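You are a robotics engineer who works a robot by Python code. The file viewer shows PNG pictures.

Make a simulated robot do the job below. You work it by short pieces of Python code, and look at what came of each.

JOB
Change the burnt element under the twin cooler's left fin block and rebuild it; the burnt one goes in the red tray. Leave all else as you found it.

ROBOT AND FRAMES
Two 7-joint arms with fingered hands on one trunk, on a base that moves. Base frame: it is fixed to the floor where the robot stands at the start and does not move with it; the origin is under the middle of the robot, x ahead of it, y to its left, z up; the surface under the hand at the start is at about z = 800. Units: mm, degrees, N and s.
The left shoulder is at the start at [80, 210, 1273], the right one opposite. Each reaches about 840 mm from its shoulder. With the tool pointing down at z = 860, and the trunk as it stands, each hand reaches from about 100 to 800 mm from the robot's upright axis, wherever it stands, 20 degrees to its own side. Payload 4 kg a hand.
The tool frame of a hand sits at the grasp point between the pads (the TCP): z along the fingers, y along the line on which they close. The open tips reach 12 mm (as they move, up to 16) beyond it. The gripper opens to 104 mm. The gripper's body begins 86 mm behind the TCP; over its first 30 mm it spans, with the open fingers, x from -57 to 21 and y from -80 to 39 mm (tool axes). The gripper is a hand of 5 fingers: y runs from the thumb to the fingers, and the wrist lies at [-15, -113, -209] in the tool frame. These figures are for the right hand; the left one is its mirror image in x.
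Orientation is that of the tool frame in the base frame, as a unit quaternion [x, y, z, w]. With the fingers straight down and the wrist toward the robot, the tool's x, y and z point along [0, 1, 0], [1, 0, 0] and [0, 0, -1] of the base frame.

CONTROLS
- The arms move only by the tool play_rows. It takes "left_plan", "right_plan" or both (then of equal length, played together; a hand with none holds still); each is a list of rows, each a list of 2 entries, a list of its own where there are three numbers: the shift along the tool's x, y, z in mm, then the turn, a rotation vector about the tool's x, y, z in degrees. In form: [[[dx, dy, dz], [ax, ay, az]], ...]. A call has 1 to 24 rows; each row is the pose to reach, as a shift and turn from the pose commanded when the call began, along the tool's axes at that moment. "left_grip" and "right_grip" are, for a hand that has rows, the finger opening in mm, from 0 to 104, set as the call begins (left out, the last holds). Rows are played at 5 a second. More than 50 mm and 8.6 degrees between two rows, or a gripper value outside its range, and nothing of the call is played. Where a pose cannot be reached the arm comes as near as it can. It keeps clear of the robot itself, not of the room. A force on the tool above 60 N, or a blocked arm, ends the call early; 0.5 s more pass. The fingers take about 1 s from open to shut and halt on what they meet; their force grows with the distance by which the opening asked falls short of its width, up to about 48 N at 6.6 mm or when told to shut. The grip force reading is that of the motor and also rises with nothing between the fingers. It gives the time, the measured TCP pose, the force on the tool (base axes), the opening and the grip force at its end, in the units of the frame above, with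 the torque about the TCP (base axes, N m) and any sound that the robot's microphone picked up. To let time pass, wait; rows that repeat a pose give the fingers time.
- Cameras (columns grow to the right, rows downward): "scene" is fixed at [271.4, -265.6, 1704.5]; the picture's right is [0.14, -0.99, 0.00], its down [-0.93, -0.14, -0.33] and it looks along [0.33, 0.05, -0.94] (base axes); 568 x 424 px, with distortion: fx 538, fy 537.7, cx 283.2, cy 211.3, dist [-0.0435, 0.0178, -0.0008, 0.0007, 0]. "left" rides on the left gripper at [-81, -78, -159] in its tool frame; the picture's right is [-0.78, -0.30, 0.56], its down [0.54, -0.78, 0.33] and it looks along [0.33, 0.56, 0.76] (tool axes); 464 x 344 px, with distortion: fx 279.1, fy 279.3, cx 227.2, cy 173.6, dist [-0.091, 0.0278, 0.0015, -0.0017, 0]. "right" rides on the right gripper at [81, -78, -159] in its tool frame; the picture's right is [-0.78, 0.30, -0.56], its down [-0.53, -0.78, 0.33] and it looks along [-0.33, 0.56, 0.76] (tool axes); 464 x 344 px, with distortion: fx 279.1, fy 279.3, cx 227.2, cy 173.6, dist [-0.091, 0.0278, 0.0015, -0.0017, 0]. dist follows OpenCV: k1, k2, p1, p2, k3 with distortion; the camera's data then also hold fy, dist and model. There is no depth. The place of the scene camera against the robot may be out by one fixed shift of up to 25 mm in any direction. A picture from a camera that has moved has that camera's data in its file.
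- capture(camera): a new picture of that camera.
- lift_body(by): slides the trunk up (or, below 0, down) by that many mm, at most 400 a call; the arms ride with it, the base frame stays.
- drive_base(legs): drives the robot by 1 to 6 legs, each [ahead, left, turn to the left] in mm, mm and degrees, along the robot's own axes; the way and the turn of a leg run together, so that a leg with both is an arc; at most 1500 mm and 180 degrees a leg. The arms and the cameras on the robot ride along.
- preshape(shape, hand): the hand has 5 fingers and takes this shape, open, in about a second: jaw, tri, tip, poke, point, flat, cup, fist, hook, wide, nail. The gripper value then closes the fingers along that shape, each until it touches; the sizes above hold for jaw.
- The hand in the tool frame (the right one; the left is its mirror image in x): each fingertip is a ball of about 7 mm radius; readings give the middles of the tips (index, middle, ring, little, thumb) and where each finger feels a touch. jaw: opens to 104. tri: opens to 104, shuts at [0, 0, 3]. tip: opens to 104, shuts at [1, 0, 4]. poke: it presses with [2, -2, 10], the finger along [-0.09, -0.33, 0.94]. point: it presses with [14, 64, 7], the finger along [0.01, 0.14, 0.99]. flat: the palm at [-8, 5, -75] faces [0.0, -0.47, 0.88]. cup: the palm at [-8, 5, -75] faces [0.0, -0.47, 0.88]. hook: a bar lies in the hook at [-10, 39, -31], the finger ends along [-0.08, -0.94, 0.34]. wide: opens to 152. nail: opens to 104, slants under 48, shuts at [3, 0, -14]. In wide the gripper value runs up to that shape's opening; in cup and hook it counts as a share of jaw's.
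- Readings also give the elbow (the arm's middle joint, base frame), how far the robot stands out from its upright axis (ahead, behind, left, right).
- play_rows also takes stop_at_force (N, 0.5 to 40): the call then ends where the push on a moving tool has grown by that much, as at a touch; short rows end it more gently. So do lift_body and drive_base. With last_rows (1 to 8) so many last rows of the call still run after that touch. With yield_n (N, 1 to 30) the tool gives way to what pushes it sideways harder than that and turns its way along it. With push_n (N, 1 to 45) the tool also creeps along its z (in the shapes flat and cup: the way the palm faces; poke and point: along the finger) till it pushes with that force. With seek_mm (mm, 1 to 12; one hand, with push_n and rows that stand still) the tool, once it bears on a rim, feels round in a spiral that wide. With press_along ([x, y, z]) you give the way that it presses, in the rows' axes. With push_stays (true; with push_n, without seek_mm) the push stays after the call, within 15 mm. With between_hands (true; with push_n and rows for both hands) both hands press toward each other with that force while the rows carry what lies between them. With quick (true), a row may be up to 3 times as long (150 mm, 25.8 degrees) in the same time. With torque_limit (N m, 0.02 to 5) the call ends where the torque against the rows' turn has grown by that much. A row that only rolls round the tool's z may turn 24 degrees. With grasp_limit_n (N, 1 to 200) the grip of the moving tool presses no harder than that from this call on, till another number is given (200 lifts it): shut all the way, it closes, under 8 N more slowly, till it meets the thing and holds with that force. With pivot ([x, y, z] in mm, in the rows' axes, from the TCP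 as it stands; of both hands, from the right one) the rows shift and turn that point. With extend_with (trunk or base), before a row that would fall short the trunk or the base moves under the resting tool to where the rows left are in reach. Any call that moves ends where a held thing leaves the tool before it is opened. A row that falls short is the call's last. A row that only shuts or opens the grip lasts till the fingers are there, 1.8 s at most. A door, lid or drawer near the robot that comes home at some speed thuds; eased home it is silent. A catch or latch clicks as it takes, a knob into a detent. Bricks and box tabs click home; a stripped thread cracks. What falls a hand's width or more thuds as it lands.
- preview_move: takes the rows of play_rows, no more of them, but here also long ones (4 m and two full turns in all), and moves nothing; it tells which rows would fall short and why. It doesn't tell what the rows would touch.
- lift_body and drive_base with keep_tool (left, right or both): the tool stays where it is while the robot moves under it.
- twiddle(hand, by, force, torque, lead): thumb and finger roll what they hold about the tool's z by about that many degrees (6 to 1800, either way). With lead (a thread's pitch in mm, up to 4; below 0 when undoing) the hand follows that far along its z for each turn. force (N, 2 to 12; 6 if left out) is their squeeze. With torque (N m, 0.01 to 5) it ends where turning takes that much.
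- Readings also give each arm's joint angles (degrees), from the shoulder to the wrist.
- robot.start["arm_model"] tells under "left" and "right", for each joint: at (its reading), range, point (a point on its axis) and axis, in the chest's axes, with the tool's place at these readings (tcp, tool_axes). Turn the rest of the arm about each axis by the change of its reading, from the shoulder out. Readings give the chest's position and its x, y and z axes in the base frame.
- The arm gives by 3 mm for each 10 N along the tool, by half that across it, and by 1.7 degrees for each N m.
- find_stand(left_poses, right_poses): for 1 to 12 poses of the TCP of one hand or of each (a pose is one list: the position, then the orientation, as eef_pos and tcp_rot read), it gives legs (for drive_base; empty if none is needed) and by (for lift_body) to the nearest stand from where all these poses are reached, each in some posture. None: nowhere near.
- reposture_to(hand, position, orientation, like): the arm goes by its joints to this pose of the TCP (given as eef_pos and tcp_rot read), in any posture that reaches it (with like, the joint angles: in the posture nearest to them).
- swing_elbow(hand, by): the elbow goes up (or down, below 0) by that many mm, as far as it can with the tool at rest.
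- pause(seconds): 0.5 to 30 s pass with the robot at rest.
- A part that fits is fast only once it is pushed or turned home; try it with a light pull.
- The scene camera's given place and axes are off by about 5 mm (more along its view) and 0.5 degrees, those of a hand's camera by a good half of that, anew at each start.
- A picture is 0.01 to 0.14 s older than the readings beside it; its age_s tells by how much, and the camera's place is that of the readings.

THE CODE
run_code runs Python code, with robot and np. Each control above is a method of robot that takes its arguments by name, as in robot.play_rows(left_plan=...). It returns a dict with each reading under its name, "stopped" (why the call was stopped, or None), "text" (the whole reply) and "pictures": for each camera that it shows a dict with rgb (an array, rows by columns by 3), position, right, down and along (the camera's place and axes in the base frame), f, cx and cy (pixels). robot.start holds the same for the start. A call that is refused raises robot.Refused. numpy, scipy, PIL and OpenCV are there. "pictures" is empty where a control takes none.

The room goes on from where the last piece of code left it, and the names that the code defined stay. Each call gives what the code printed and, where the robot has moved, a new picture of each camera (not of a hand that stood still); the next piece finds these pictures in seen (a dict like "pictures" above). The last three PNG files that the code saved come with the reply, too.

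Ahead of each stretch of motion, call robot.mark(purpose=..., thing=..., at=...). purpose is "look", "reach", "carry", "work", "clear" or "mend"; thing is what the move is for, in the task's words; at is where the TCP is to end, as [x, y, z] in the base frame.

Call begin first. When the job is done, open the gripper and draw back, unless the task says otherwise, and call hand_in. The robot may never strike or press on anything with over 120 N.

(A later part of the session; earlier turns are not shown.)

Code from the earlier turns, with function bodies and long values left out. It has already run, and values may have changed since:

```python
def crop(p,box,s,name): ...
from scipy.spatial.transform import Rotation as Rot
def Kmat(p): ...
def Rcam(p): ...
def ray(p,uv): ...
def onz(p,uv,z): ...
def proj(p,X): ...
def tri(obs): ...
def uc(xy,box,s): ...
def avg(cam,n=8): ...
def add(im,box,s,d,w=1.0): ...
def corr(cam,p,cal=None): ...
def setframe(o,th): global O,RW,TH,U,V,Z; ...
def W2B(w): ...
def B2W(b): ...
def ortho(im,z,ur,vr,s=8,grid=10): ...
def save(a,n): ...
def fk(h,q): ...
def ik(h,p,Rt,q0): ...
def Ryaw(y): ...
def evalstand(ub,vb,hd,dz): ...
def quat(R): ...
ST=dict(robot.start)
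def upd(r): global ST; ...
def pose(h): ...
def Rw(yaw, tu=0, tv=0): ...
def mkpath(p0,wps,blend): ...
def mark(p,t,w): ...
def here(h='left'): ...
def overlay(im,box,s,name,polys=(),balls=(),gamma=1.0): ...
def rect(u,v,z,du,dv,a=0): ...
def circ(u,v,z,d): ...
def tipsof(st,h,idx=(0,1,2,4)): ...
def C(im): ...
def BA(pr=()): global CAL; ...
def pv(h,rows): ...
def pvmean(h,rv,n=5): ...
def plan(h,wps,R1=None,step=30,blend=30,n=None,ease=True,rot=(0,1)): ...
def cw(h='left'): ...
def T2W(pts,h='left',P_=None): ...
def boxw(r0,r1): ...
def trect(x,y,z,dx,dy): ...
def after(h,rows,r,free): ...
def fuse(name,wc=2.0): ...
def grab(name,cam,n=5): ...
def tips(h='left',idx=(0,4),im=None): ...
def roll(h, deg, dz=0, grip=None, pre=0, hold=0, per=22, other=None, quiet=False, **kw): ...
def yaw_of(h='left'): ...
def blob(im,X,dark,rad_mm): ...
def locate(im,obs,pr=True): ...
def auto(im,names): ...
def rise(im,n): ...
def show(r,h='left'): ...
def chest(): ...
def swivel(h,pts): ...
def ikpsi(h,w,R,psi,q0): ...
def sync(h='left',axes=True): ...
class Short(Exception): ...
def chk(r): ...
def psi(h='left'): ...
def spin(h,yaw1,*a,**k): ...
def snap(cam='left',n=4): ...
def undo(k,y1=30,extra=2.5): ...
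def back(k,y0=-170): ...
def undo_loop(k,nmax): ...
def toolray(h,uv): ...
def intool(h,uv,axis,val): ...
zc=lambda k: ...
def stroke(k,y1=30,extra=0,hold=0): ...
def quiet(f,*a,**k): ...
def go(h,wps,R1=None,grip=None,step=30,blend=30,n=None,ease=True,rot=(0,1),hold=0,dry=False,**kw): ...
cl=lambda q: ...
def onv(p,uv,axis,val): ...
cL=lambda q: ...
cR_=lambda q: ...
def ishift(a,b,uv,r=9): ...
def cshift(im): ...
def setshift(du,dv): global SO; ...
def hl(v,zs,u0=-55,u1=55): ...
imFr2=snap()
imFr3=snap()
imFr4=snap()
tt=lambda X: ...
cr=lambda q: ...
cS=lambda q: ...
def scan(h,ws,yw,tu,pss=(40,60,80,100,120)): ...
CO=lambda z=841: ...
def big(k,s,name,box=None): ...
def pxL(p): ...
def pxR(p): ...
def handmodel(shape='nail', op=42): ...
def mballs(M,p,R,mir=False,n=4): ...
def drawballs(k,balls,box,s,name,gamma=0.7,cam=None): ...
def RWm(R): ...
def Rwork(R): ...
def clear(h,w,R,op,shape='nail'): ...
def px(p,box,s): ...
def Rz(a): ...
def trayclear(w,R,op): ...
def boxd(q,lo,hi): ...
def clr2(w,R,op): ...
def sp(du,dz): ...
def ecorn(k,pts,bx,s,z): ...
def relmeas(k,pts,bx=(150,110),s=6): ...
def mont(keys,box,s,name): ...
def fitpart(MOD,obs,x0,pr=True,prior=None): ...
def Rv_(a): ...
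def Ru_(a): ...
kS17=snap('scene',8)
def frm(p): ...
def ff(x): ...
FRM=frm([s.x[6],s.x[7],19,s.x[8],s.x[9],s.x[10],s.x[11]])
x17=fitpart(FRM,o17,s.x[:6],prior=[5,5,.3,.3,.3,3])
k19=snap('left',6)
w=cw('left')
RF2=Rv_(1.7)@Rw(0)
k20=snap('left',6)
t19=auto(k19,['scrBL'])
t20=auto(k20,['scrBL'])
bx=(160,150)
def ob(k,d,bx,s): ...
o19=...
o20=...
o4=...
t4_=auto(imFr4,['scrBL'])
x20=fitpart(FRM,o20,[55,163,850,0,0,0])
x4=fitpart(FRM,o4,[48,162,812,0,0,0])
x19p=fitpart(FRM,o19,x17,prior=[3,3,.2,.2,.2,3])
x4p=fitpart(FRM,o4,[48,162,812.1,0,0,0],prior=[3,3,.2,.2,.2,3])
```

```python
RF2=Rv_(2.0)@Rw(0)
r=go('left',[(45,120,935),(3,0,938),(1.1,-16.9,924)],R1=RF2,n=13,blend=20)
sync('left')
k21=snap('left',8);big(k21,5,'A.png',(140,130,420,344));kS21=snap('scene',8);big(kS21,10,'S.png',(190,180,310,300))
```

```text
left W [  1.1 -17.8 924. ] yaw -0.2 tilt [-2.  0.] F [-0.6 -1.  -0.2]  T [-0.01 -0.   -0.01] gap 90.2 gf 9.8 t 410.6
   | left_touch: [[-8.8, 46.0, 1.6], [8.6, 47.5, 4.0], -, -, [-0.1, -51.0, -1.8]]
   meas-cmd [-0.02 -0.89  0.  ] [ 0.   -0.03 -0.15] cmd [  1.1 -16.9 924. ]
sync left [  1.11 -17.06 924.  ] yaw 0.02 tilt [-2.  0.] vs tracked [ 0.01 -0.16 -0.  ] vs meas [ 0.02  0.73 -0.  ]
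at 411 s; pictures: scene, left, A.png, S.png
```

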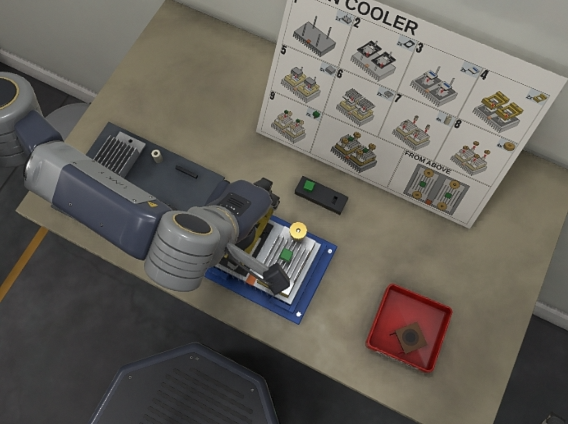

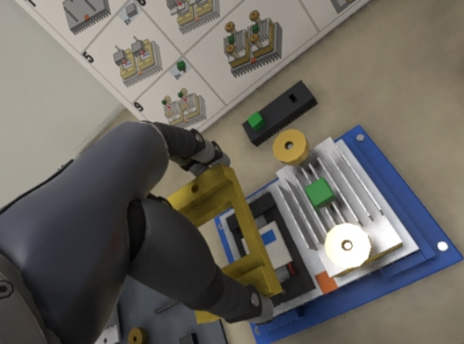

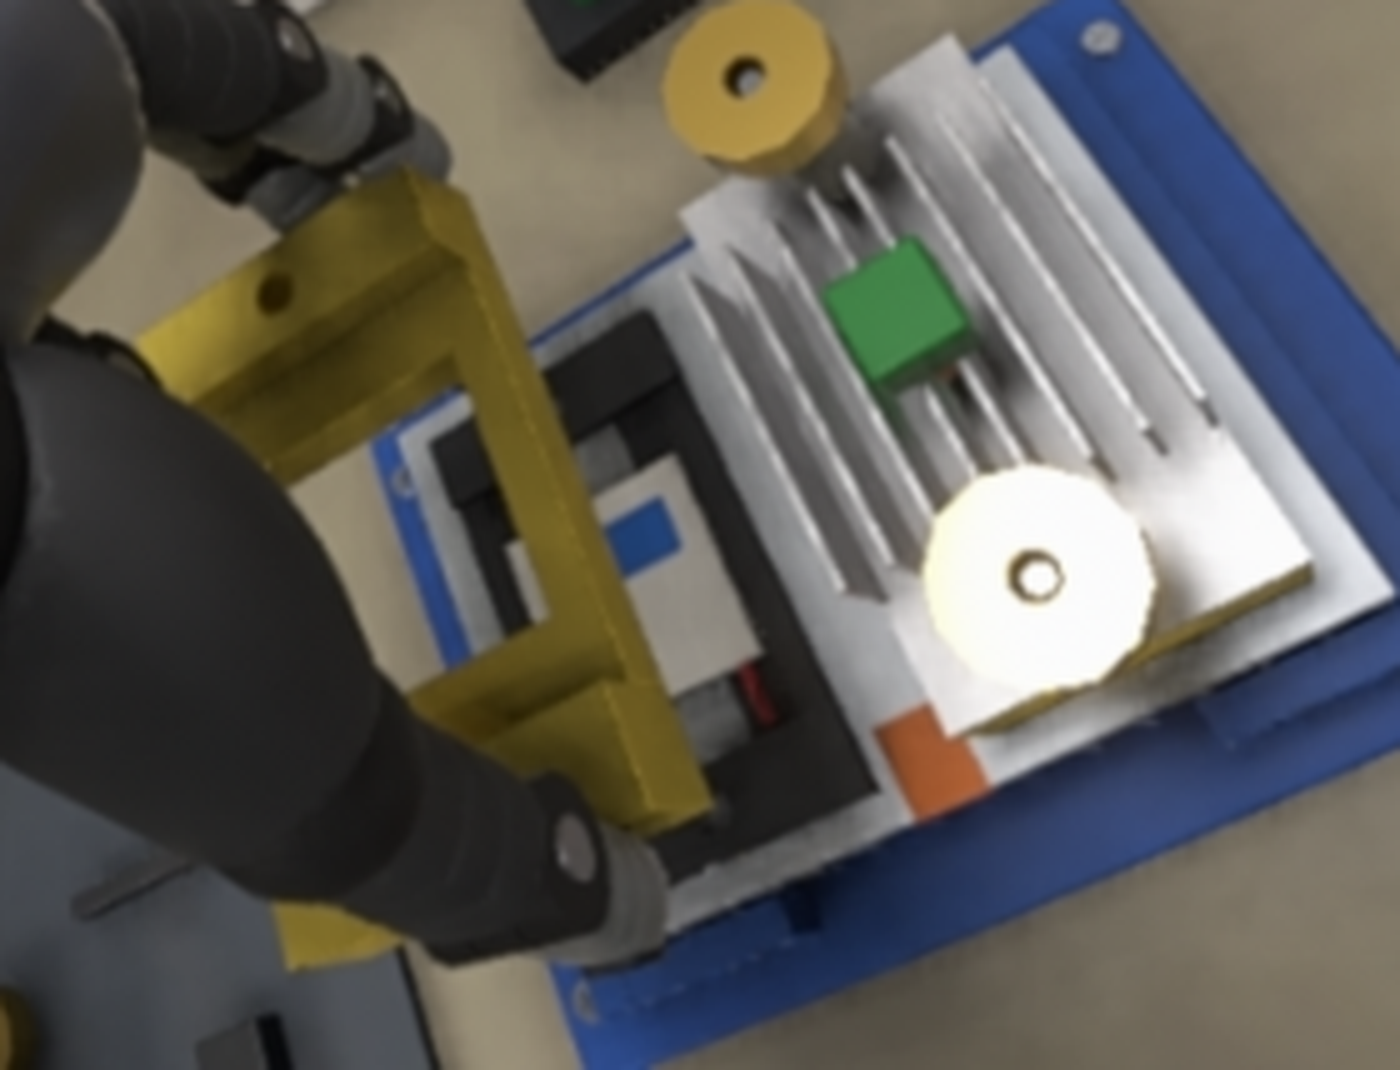

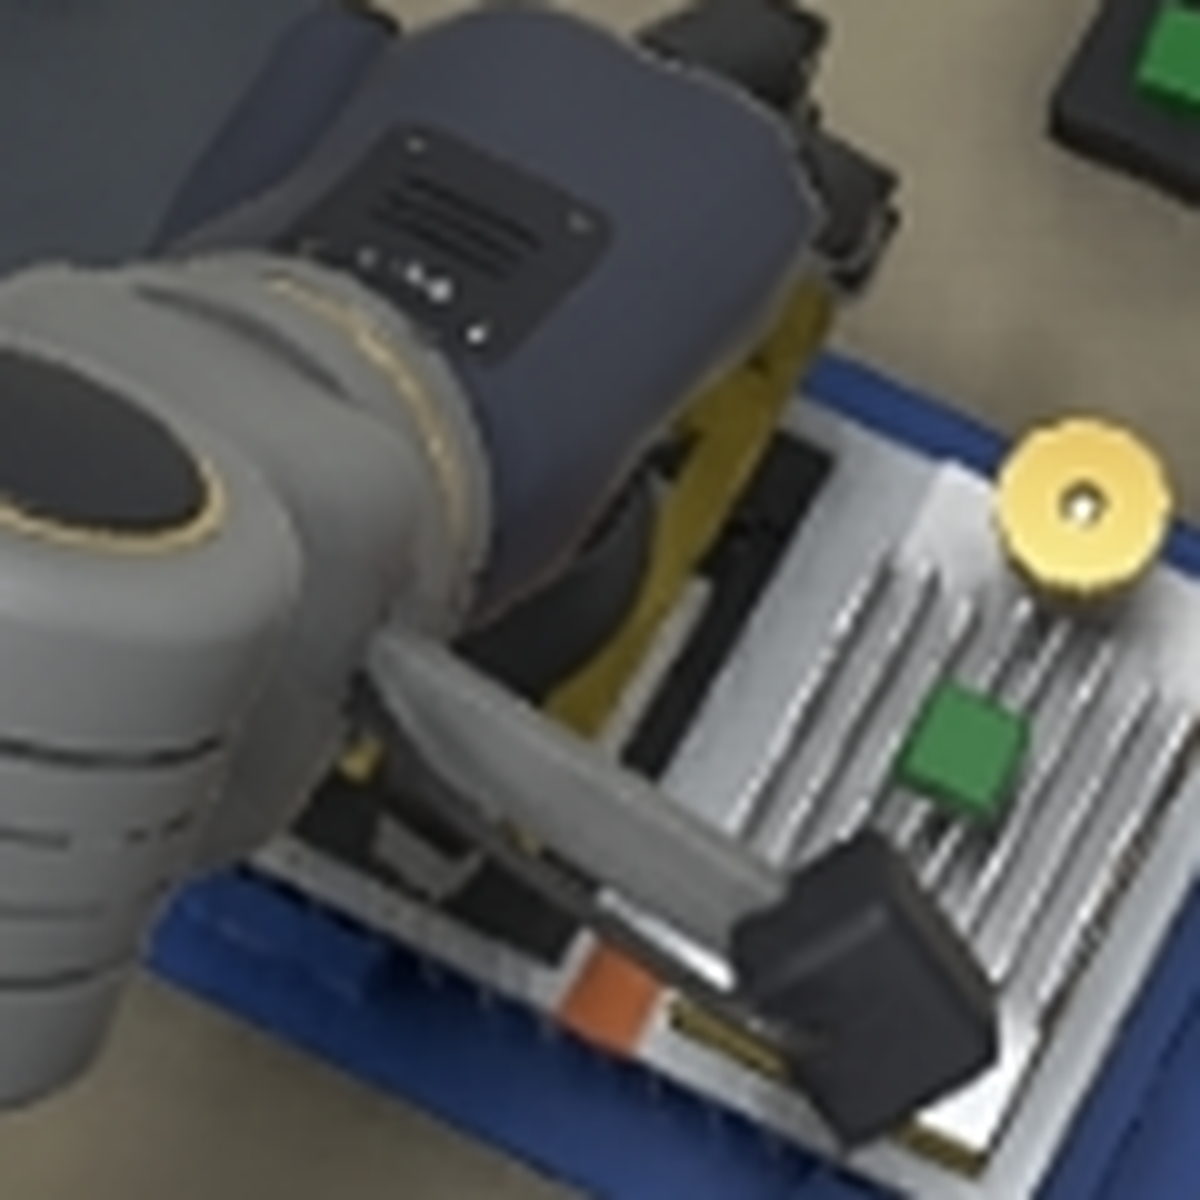

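```python
print(cshift(kS17) is None)
t21=auto(k21,['scrFR','scrBR','scrFL','scrBL','nutBR','nutFR','orange'])
bx=(140,130)
A=relmeas(k21,{'stFR':((1041,575),901),'stBR':((751,83),901),'gFR':((880,792),840.6),'gBR':((648,307),840.6),'gBL':((429,443),840.6),'eBR':((675,452),841),'eFR':((762,652),841)},bx,5)
for k_,v in A.items(): print(k_,np.round(v,1))
o21=[(k21,n,uv) for _,n,uv in o20 if n!='wBRb']
x21=fitpart(FRM,o21,[0,0,906,0,0,0]);print(x21[:3]-t21)
mont([k21,k20],(160,150,300,330),5,'A.png')
big(imFr3,5,'B.png',(140,130,420,344));big(imFr2,5,'C.png',(140,80,420,344))
```

```text
nutFR [ 0.03 -0.05]; nutBR [ 0.05 -0.16]; greenR [-0.51 -1.  ]; orange [ 0.1  -0.07]; scrBR [-0.08 -0.02]; scrFR [-0.  0.]; scrFL [ 0.02 -0.02]; 
False
5 features
L_101 located TCP [  1.73 -17.44 924.75] shift [0.44 0.22 0.73] res [ 0.2  0.4  0.2 -0.1  1.8  0.1 -0.3 -0.1 -1.4 -0.2]
stFR [-40.2 -76.5 901. ]
stBR [ 41.4 -76.  901. ]
gFR [-49.4 -29.2 840.6]
gBR [ 48.4 -29.  840.6]
gBL [ 48.6  27.2 840.6]
eBR [ 19.4 -21.6 841. ]
eFR [-20.7 -20.8 841. ]
pose [  1.2   -0.3  907.02  -0.22   0.18  -0.18] res [ 0.4  0.4 -0.9 -1.4 -0.  -0.3  0.5  0.7 -0.   0.3  0.2 -0.  -0.1 -0.3  0.3  0.6  0.1 -0.1 -0.3  0.1 -0.1 -0.2 -0.2 -0. ]
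[ -0.5310383   17.13505578 -17.72389205]
at 411 s; pictures: A.png, B.png, C.png
```

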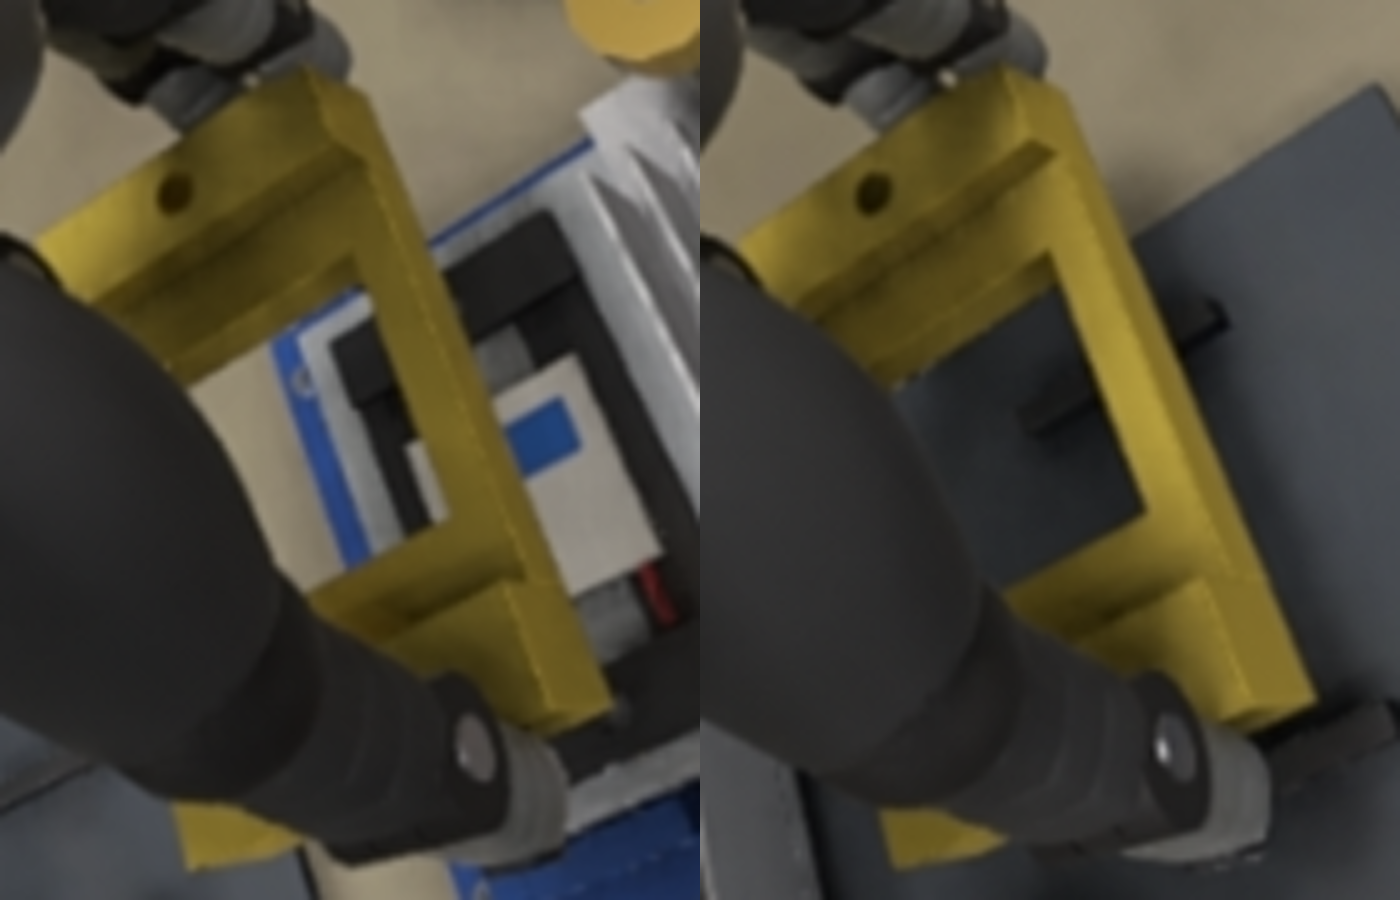

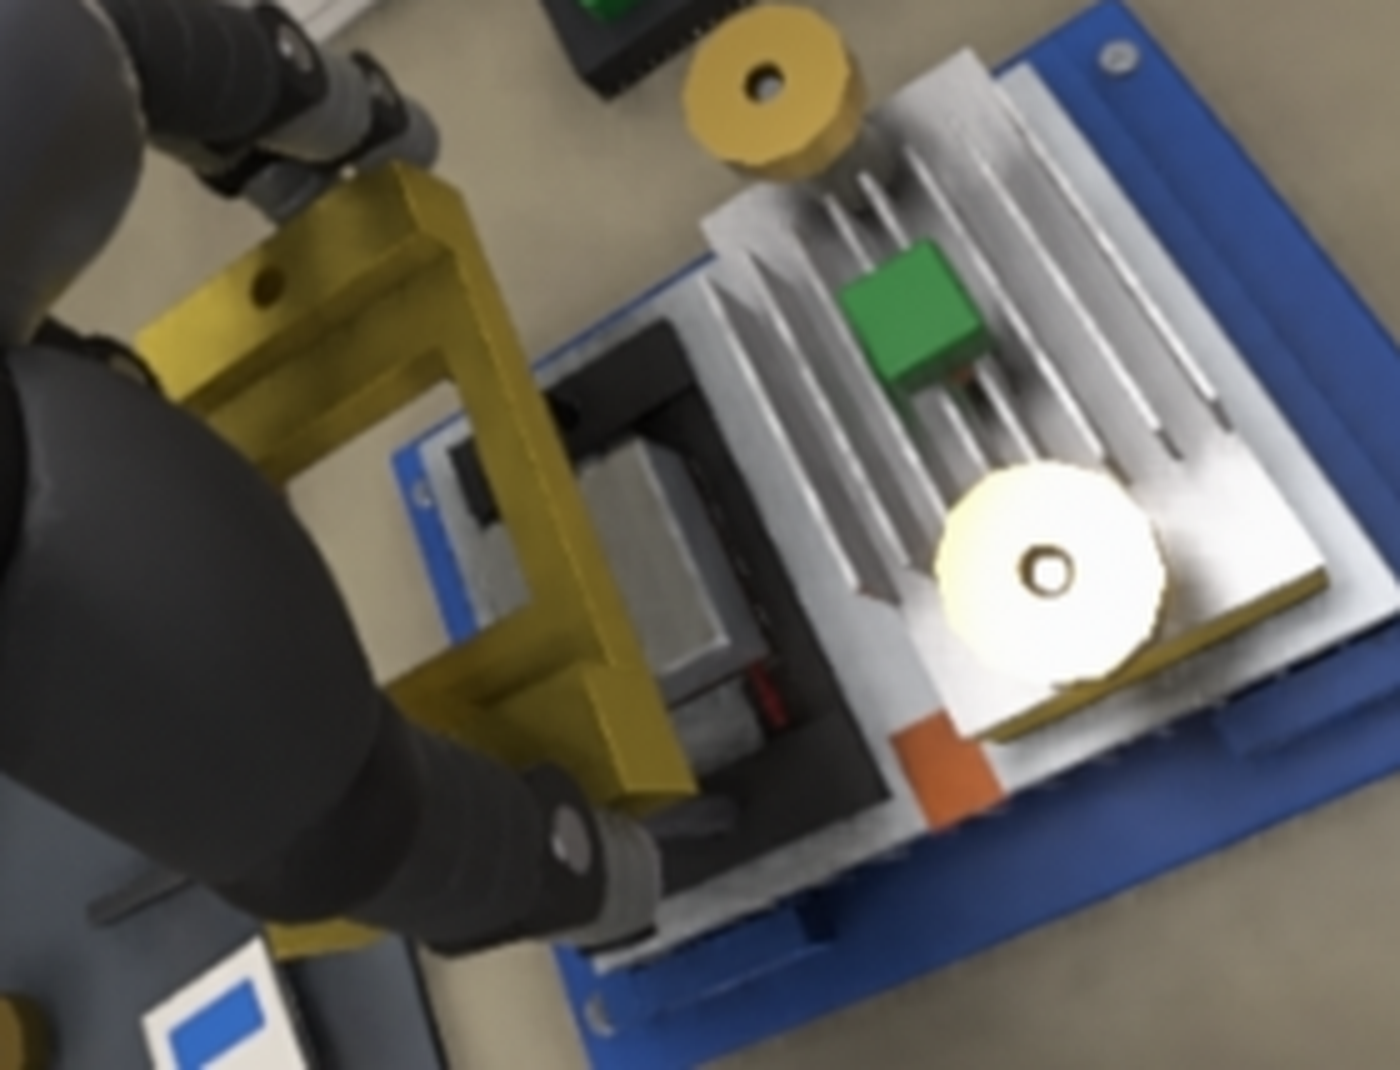

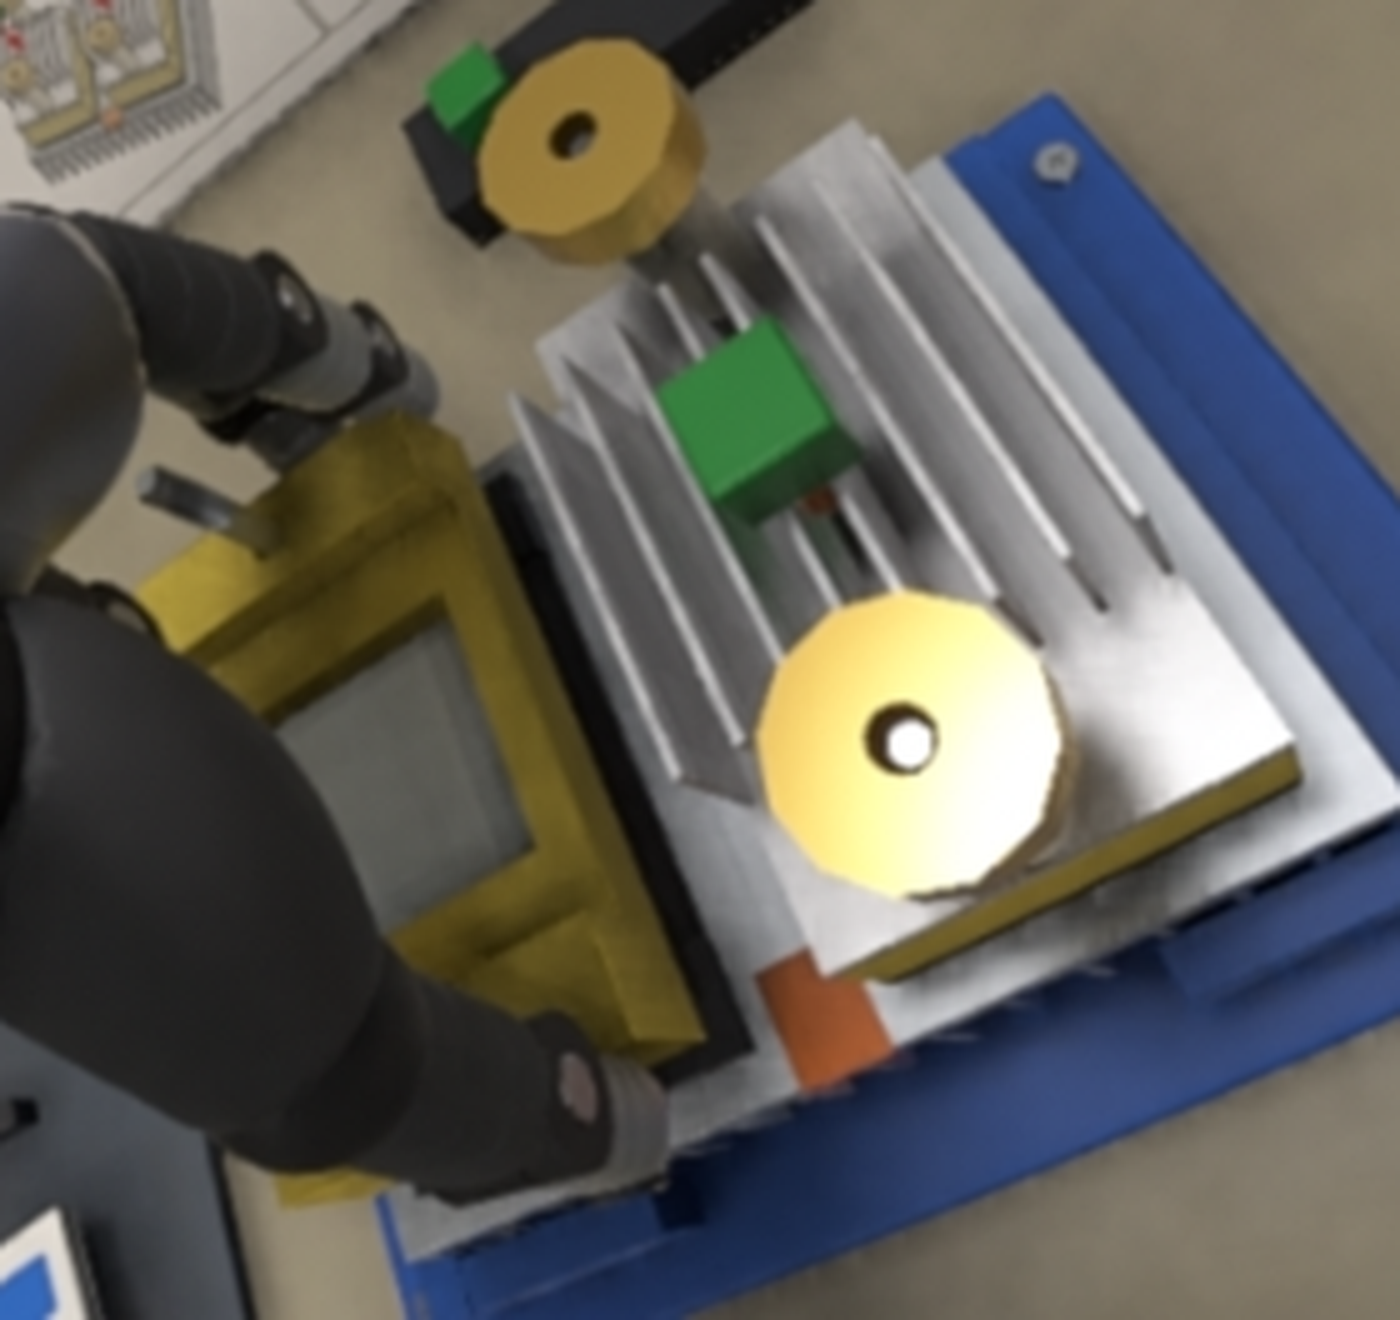

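```python
t2=auto(imFr2,['scrFR','scrBR','nutBR','nutFR','orange'])
bx=(140,80)
A=relmeas(imFr2,{'stFR':((908,742),901),'sB':((150,484),901),'gFR':((753,1050),840.6),'gBR':((503,470),840.6)},bx,5)
for k_,v in A.items(): print(k_,np.round(v,1))
o2=[(imFr2,n,uv) for _,n,uv in o4 if n!='wBRb']
x2=fitpart(FRM,o2,[0,0,853,0,0,0])
t3=auto(imFr3,['scrFR','scrBR','scrFL','scrBL','nutBR','nutFR','orange'])
A=relmeas(imFr3,{'stFR':((1050,571),901),'stBR':((768,88),901),'gFR':((890,795),840.6),'gBR':((667,316),840.6)},(140,130),5)
for k_,v in A.items(): print(k_,np.round(v,1))
x3=fitpart(FRM,[(imFr3,n,uv) for _,n,uv in o4 if n!='wBRb'],[0,0,911,0,0,0])
big(k21,8,'A.png',(160,150,300,330))
```

```text
4 features
L_52 located TCP [  0.66 -16.57 869.11] shift [0.28 0.39 0.69] res [ 0.4  0.3  0.6 -0.  -0.1  0.2 -1.7 -1. ]
stFR [-40.1 -75.8 901. ]
sB [ 40.2  -1.2 901. ]
gFR [-48.8 -28.5 840.6]
gBR [ 50.2 -27.3 840.6]
pose [  2.16   1.55 852.91   0.5    0.39  -0.01] res [ 0.4  0.4 -0.9 -2.2 -0.3 -0.3  0.4  0.5  0.1  0.6  0.1  0.2 -0.2 -0.4  0.3  1.2  0.2 -0.2 -0.1 -0.  -0.2 -0.3 -0.1 -0.1]
5 features
L_53 located TCP [  0.71 -16.2  928.03] shift [ 0.51  0.76 -0.05] res [ 0.3  0.7  0.5 -0.1  2.2 -0.2 -0.7  0.3 -2.  -0.9]
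stFR [-39.9 -76.4 901. ]
stBR [ 41.9 -76.2 901. ]
gFR [-48.2 -29.1 840.6]
gBR [ 49.  -29.3 840.6]
pose [  2.24   1.79 911.78   0.5    0.35   0.04] res [ 0.4  0.4 -0.9 -2.2 -0.3 -0.3  0.4  0.5  0.1  0.6  0.1  0.2 -0.2 -0.4  0.3  1.2  0.2 -0.2 -0.1 -0.  -0.2 -0.3 -0.1 -0.1]
at 411 s; pictures: A.png
```

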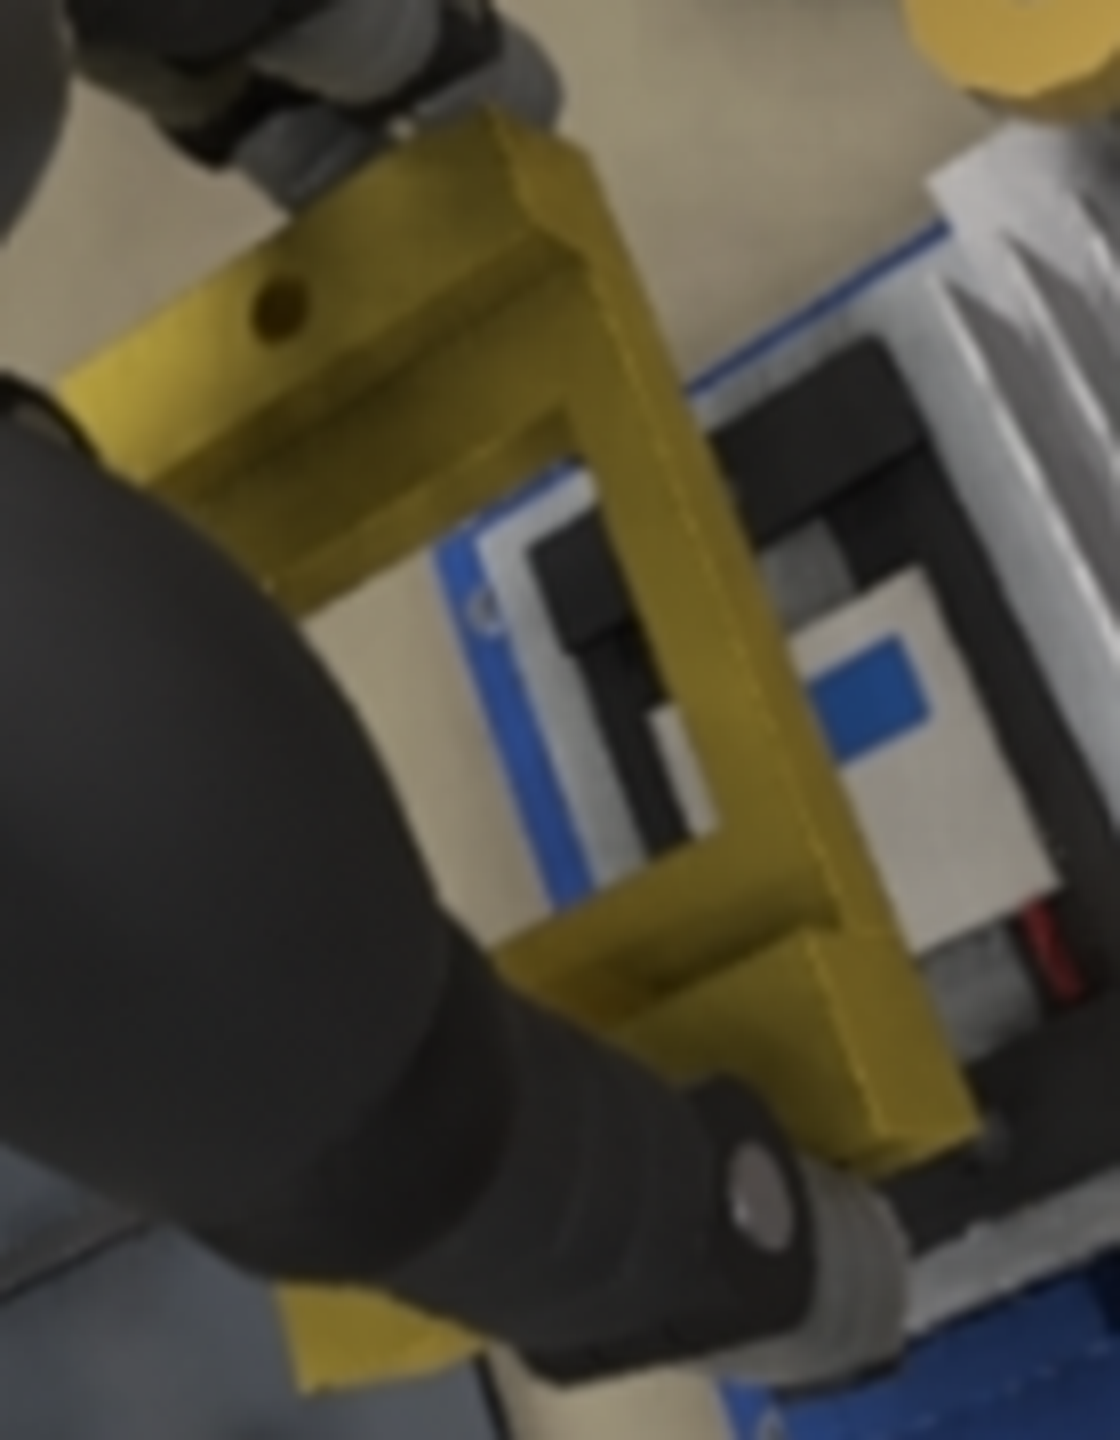

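```python
o21=ob(k21,{'hB':(281,311),'BR':(489,103),'BRi':(535,226),'BRm':(582,252),'wBR':(563,403),'wFR':(719,826),'FRi':(805,929),'FRm':(848,928),'FR':(882,1138),'FRb':(981,1130),'FL':(301,1392),'BRb':(590,155)},(160,150),8)
x21=fitpart(FRM,o21,[0,0,906,0,0,0]);print(x21[:3]-t21)
Rr=Rot.from_rotvec(np.radians(x21[3:]))
print('holes bottom',x21[:3]+Rr.apply((41,0,0)),x21[:3]+Rr.apply((-41,0,0)))
Rr=Rot.from_rotvec(np.radians(x3[3:]))
print('earlier',x3[:3]+Rr.apply((41,0,0)),x3[:3]+Rr.apply((-41,0,0)))
```

```text
pose [  1.18   0.28 907.06   0.88   0.07  -0.79] res [ 0.3  0.1 -0.5 -1.6  0.2 -0.   0.3  0.1 -0.1  0.5 -0.4 -0.1 -0.1 -0.1  0.3  0.7  0.1 -0.2 -0.1 -0.1  0.   0.  -0.1  0.1]
[ -0.54353543  17.7119045  -17.69058831]
holes bottom [ 42.18012577  -0.29102489 906.9991619 ] [-39.81196313   0.84240816 907.1118008 ]
earlier [ 43.2433623    1.82142734 911.532352  ] [-38.75510549   1.76700859 912.03066736]
at 411 s; pictures: none, as the robot has not moved
```

```python
RF3=Rz(0.9)@RF2
r=go('left',[(1.3,-16.5,921),(1.3,-16.5,855.5)],R1=RF3,n=16,ease=False,blend=1,rot=(0,0.06),stop_at_force=2.5)
sync('left')
k22=snap('left',6);big(k22,5,'A.png',(140,80,420,344))
```

```text
left W [  2.5 -17.1 857.6] yaw 1.0 tilt [-2. -0.] F [0.4 0.3 2.5]  T [-0.03 -0.01 -0.03] gap 90.6 gf 9.9 t 414.6
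   | left_touch: [[-9.3, 47.1, 1.5], [9.7, 46.5, 3.5], -, -, [0.0, -50.5, -0.8]]
   | stopped in row 16 (left hand): the force on the tool changed by as much as was asked; the commanded pose now lies on the row's line, as far along as the tool got
   meas-cmd [ 1.24 -0.59 -0.  ] [ 0.02 -0.03  0.09] cmd [  1.3 -16.5 857.6]
sync left [  1.23 -16.51 857.  ] yaw 0.91 tilt [-2.   -0.03] vs tracked [-0.07 -0.01 -0.6 ] vs meas [-1.3   0.59 -0.6 ]
at 415 s; pictures: scene, left, A.png
```

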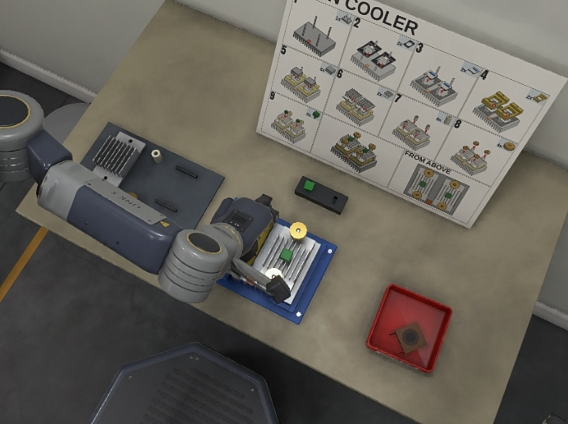

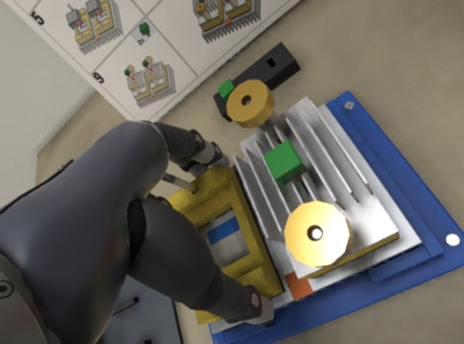

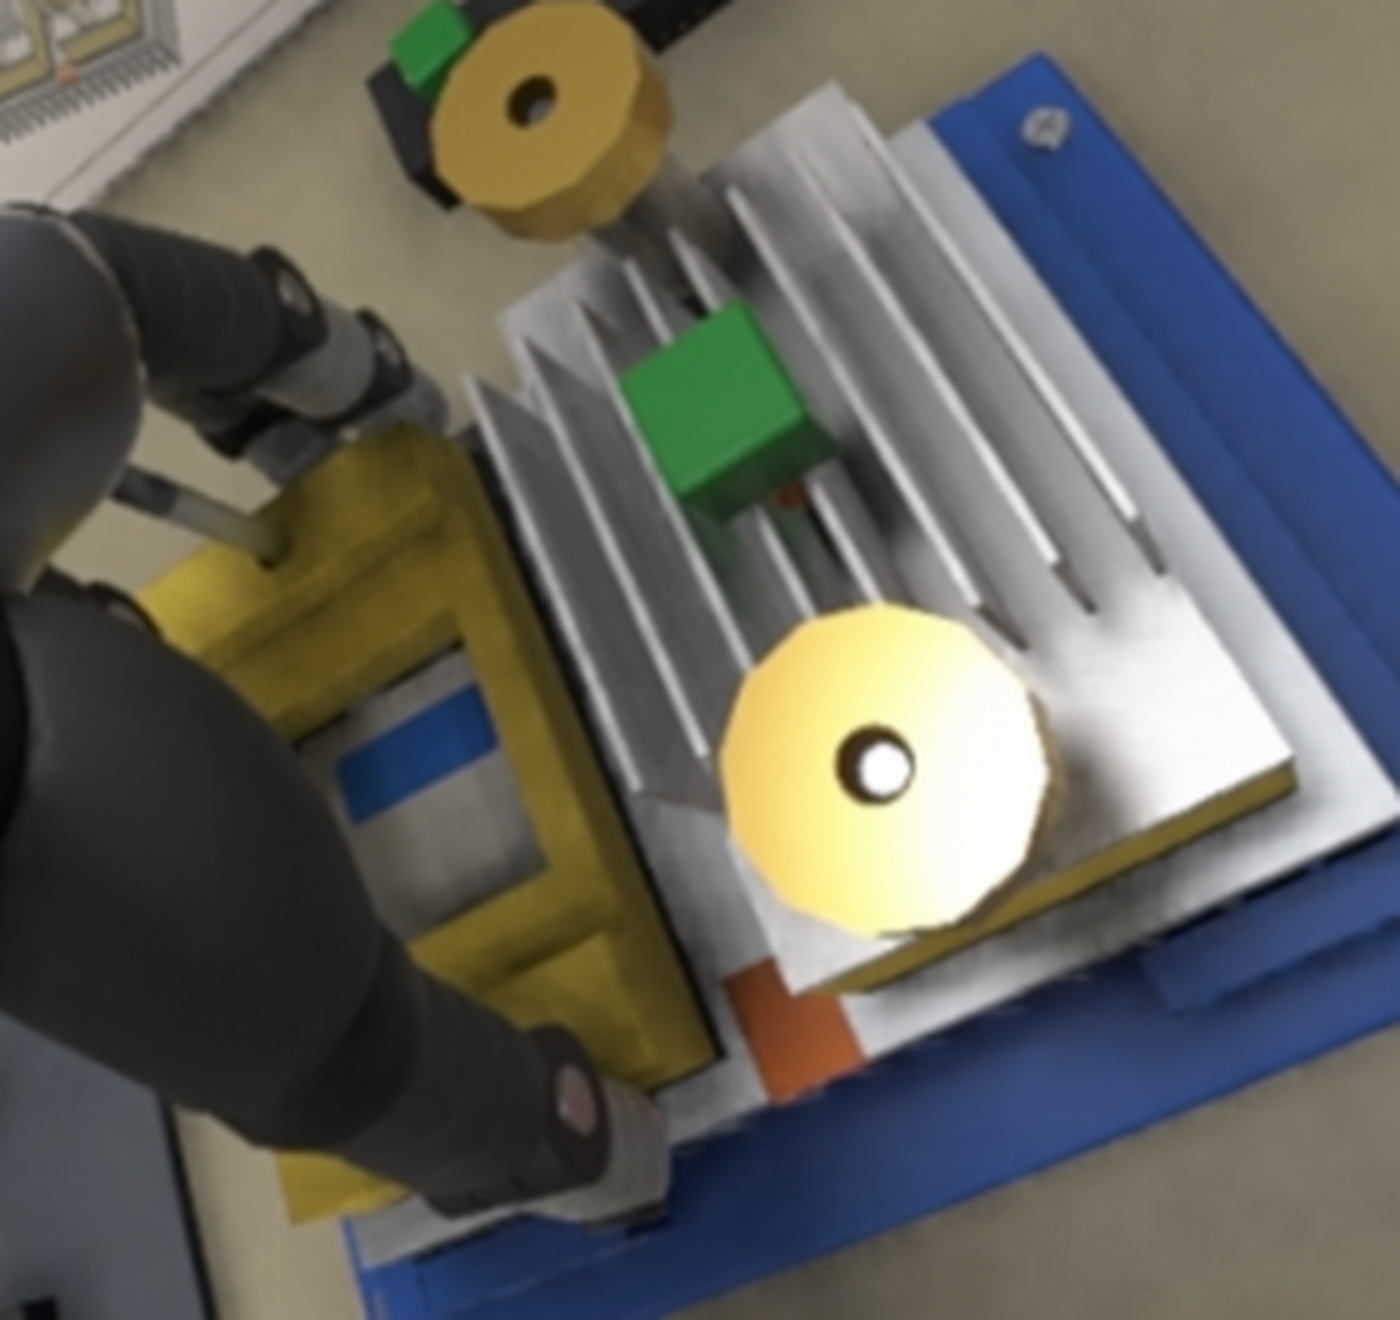

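```python
r=go('left',[(1.2,-16.6,858.0),(0.1,-16.9,858.0),(0.1,-16.9,857.1)],n=3,ease=False,blend=0.2,hold=1)
k23=snap('left',6);big(k23,5,'A.png',(140,80,420,344))
mark('clear','yellow frame',(0.1,-16.9,915))
r=robot.play_rows(left_plan=[[[0,0,0],[0,0,0]]]*2,left_grip=104);upd(r);show(r)
print(ST['left_fingertips'])
k24=snap('left',6);big(k24,5,'B.png',(140,80,420,344))
```

```text
left W [  0.5 -17.3 859. ] yaw 1.0 tilt [-2. -0.] F [ 2.4 -0.8  0.5]  T [ 0.    0.   -0.01] gap 90.8 gf 10.1 t 415.5
   | left_touch: [[-8.9, 46.8, 0.2], [9.0, 48.0, 3.9], -, -, [0.0, -50.9, -1.5]]
   meas-cmd [ 0.38 -0.36  1.9 ] [ 0.02 -0.03  0.08] cmd [  0.1 -16.9 857.1]
left W [  0.2 -16.3 856.6] yaw 1.0 tilt [-2. -0.] F [-0.2 -0.3  0.1] Fm [ 0.8 -0.3  0.4] T [-0.02  0.    0.01] gap 99.4 gf 0.0 t 417.1
[[-8.0, 58.1, 2.9], [9.3, 59.0, 4.5], [24.9, -6.8, -55.3], [36.2, -7.6, -62.0], [0.0, -59.8, 1.6]]
at 417 s; pictures: scene, left, A.png, B.png
```

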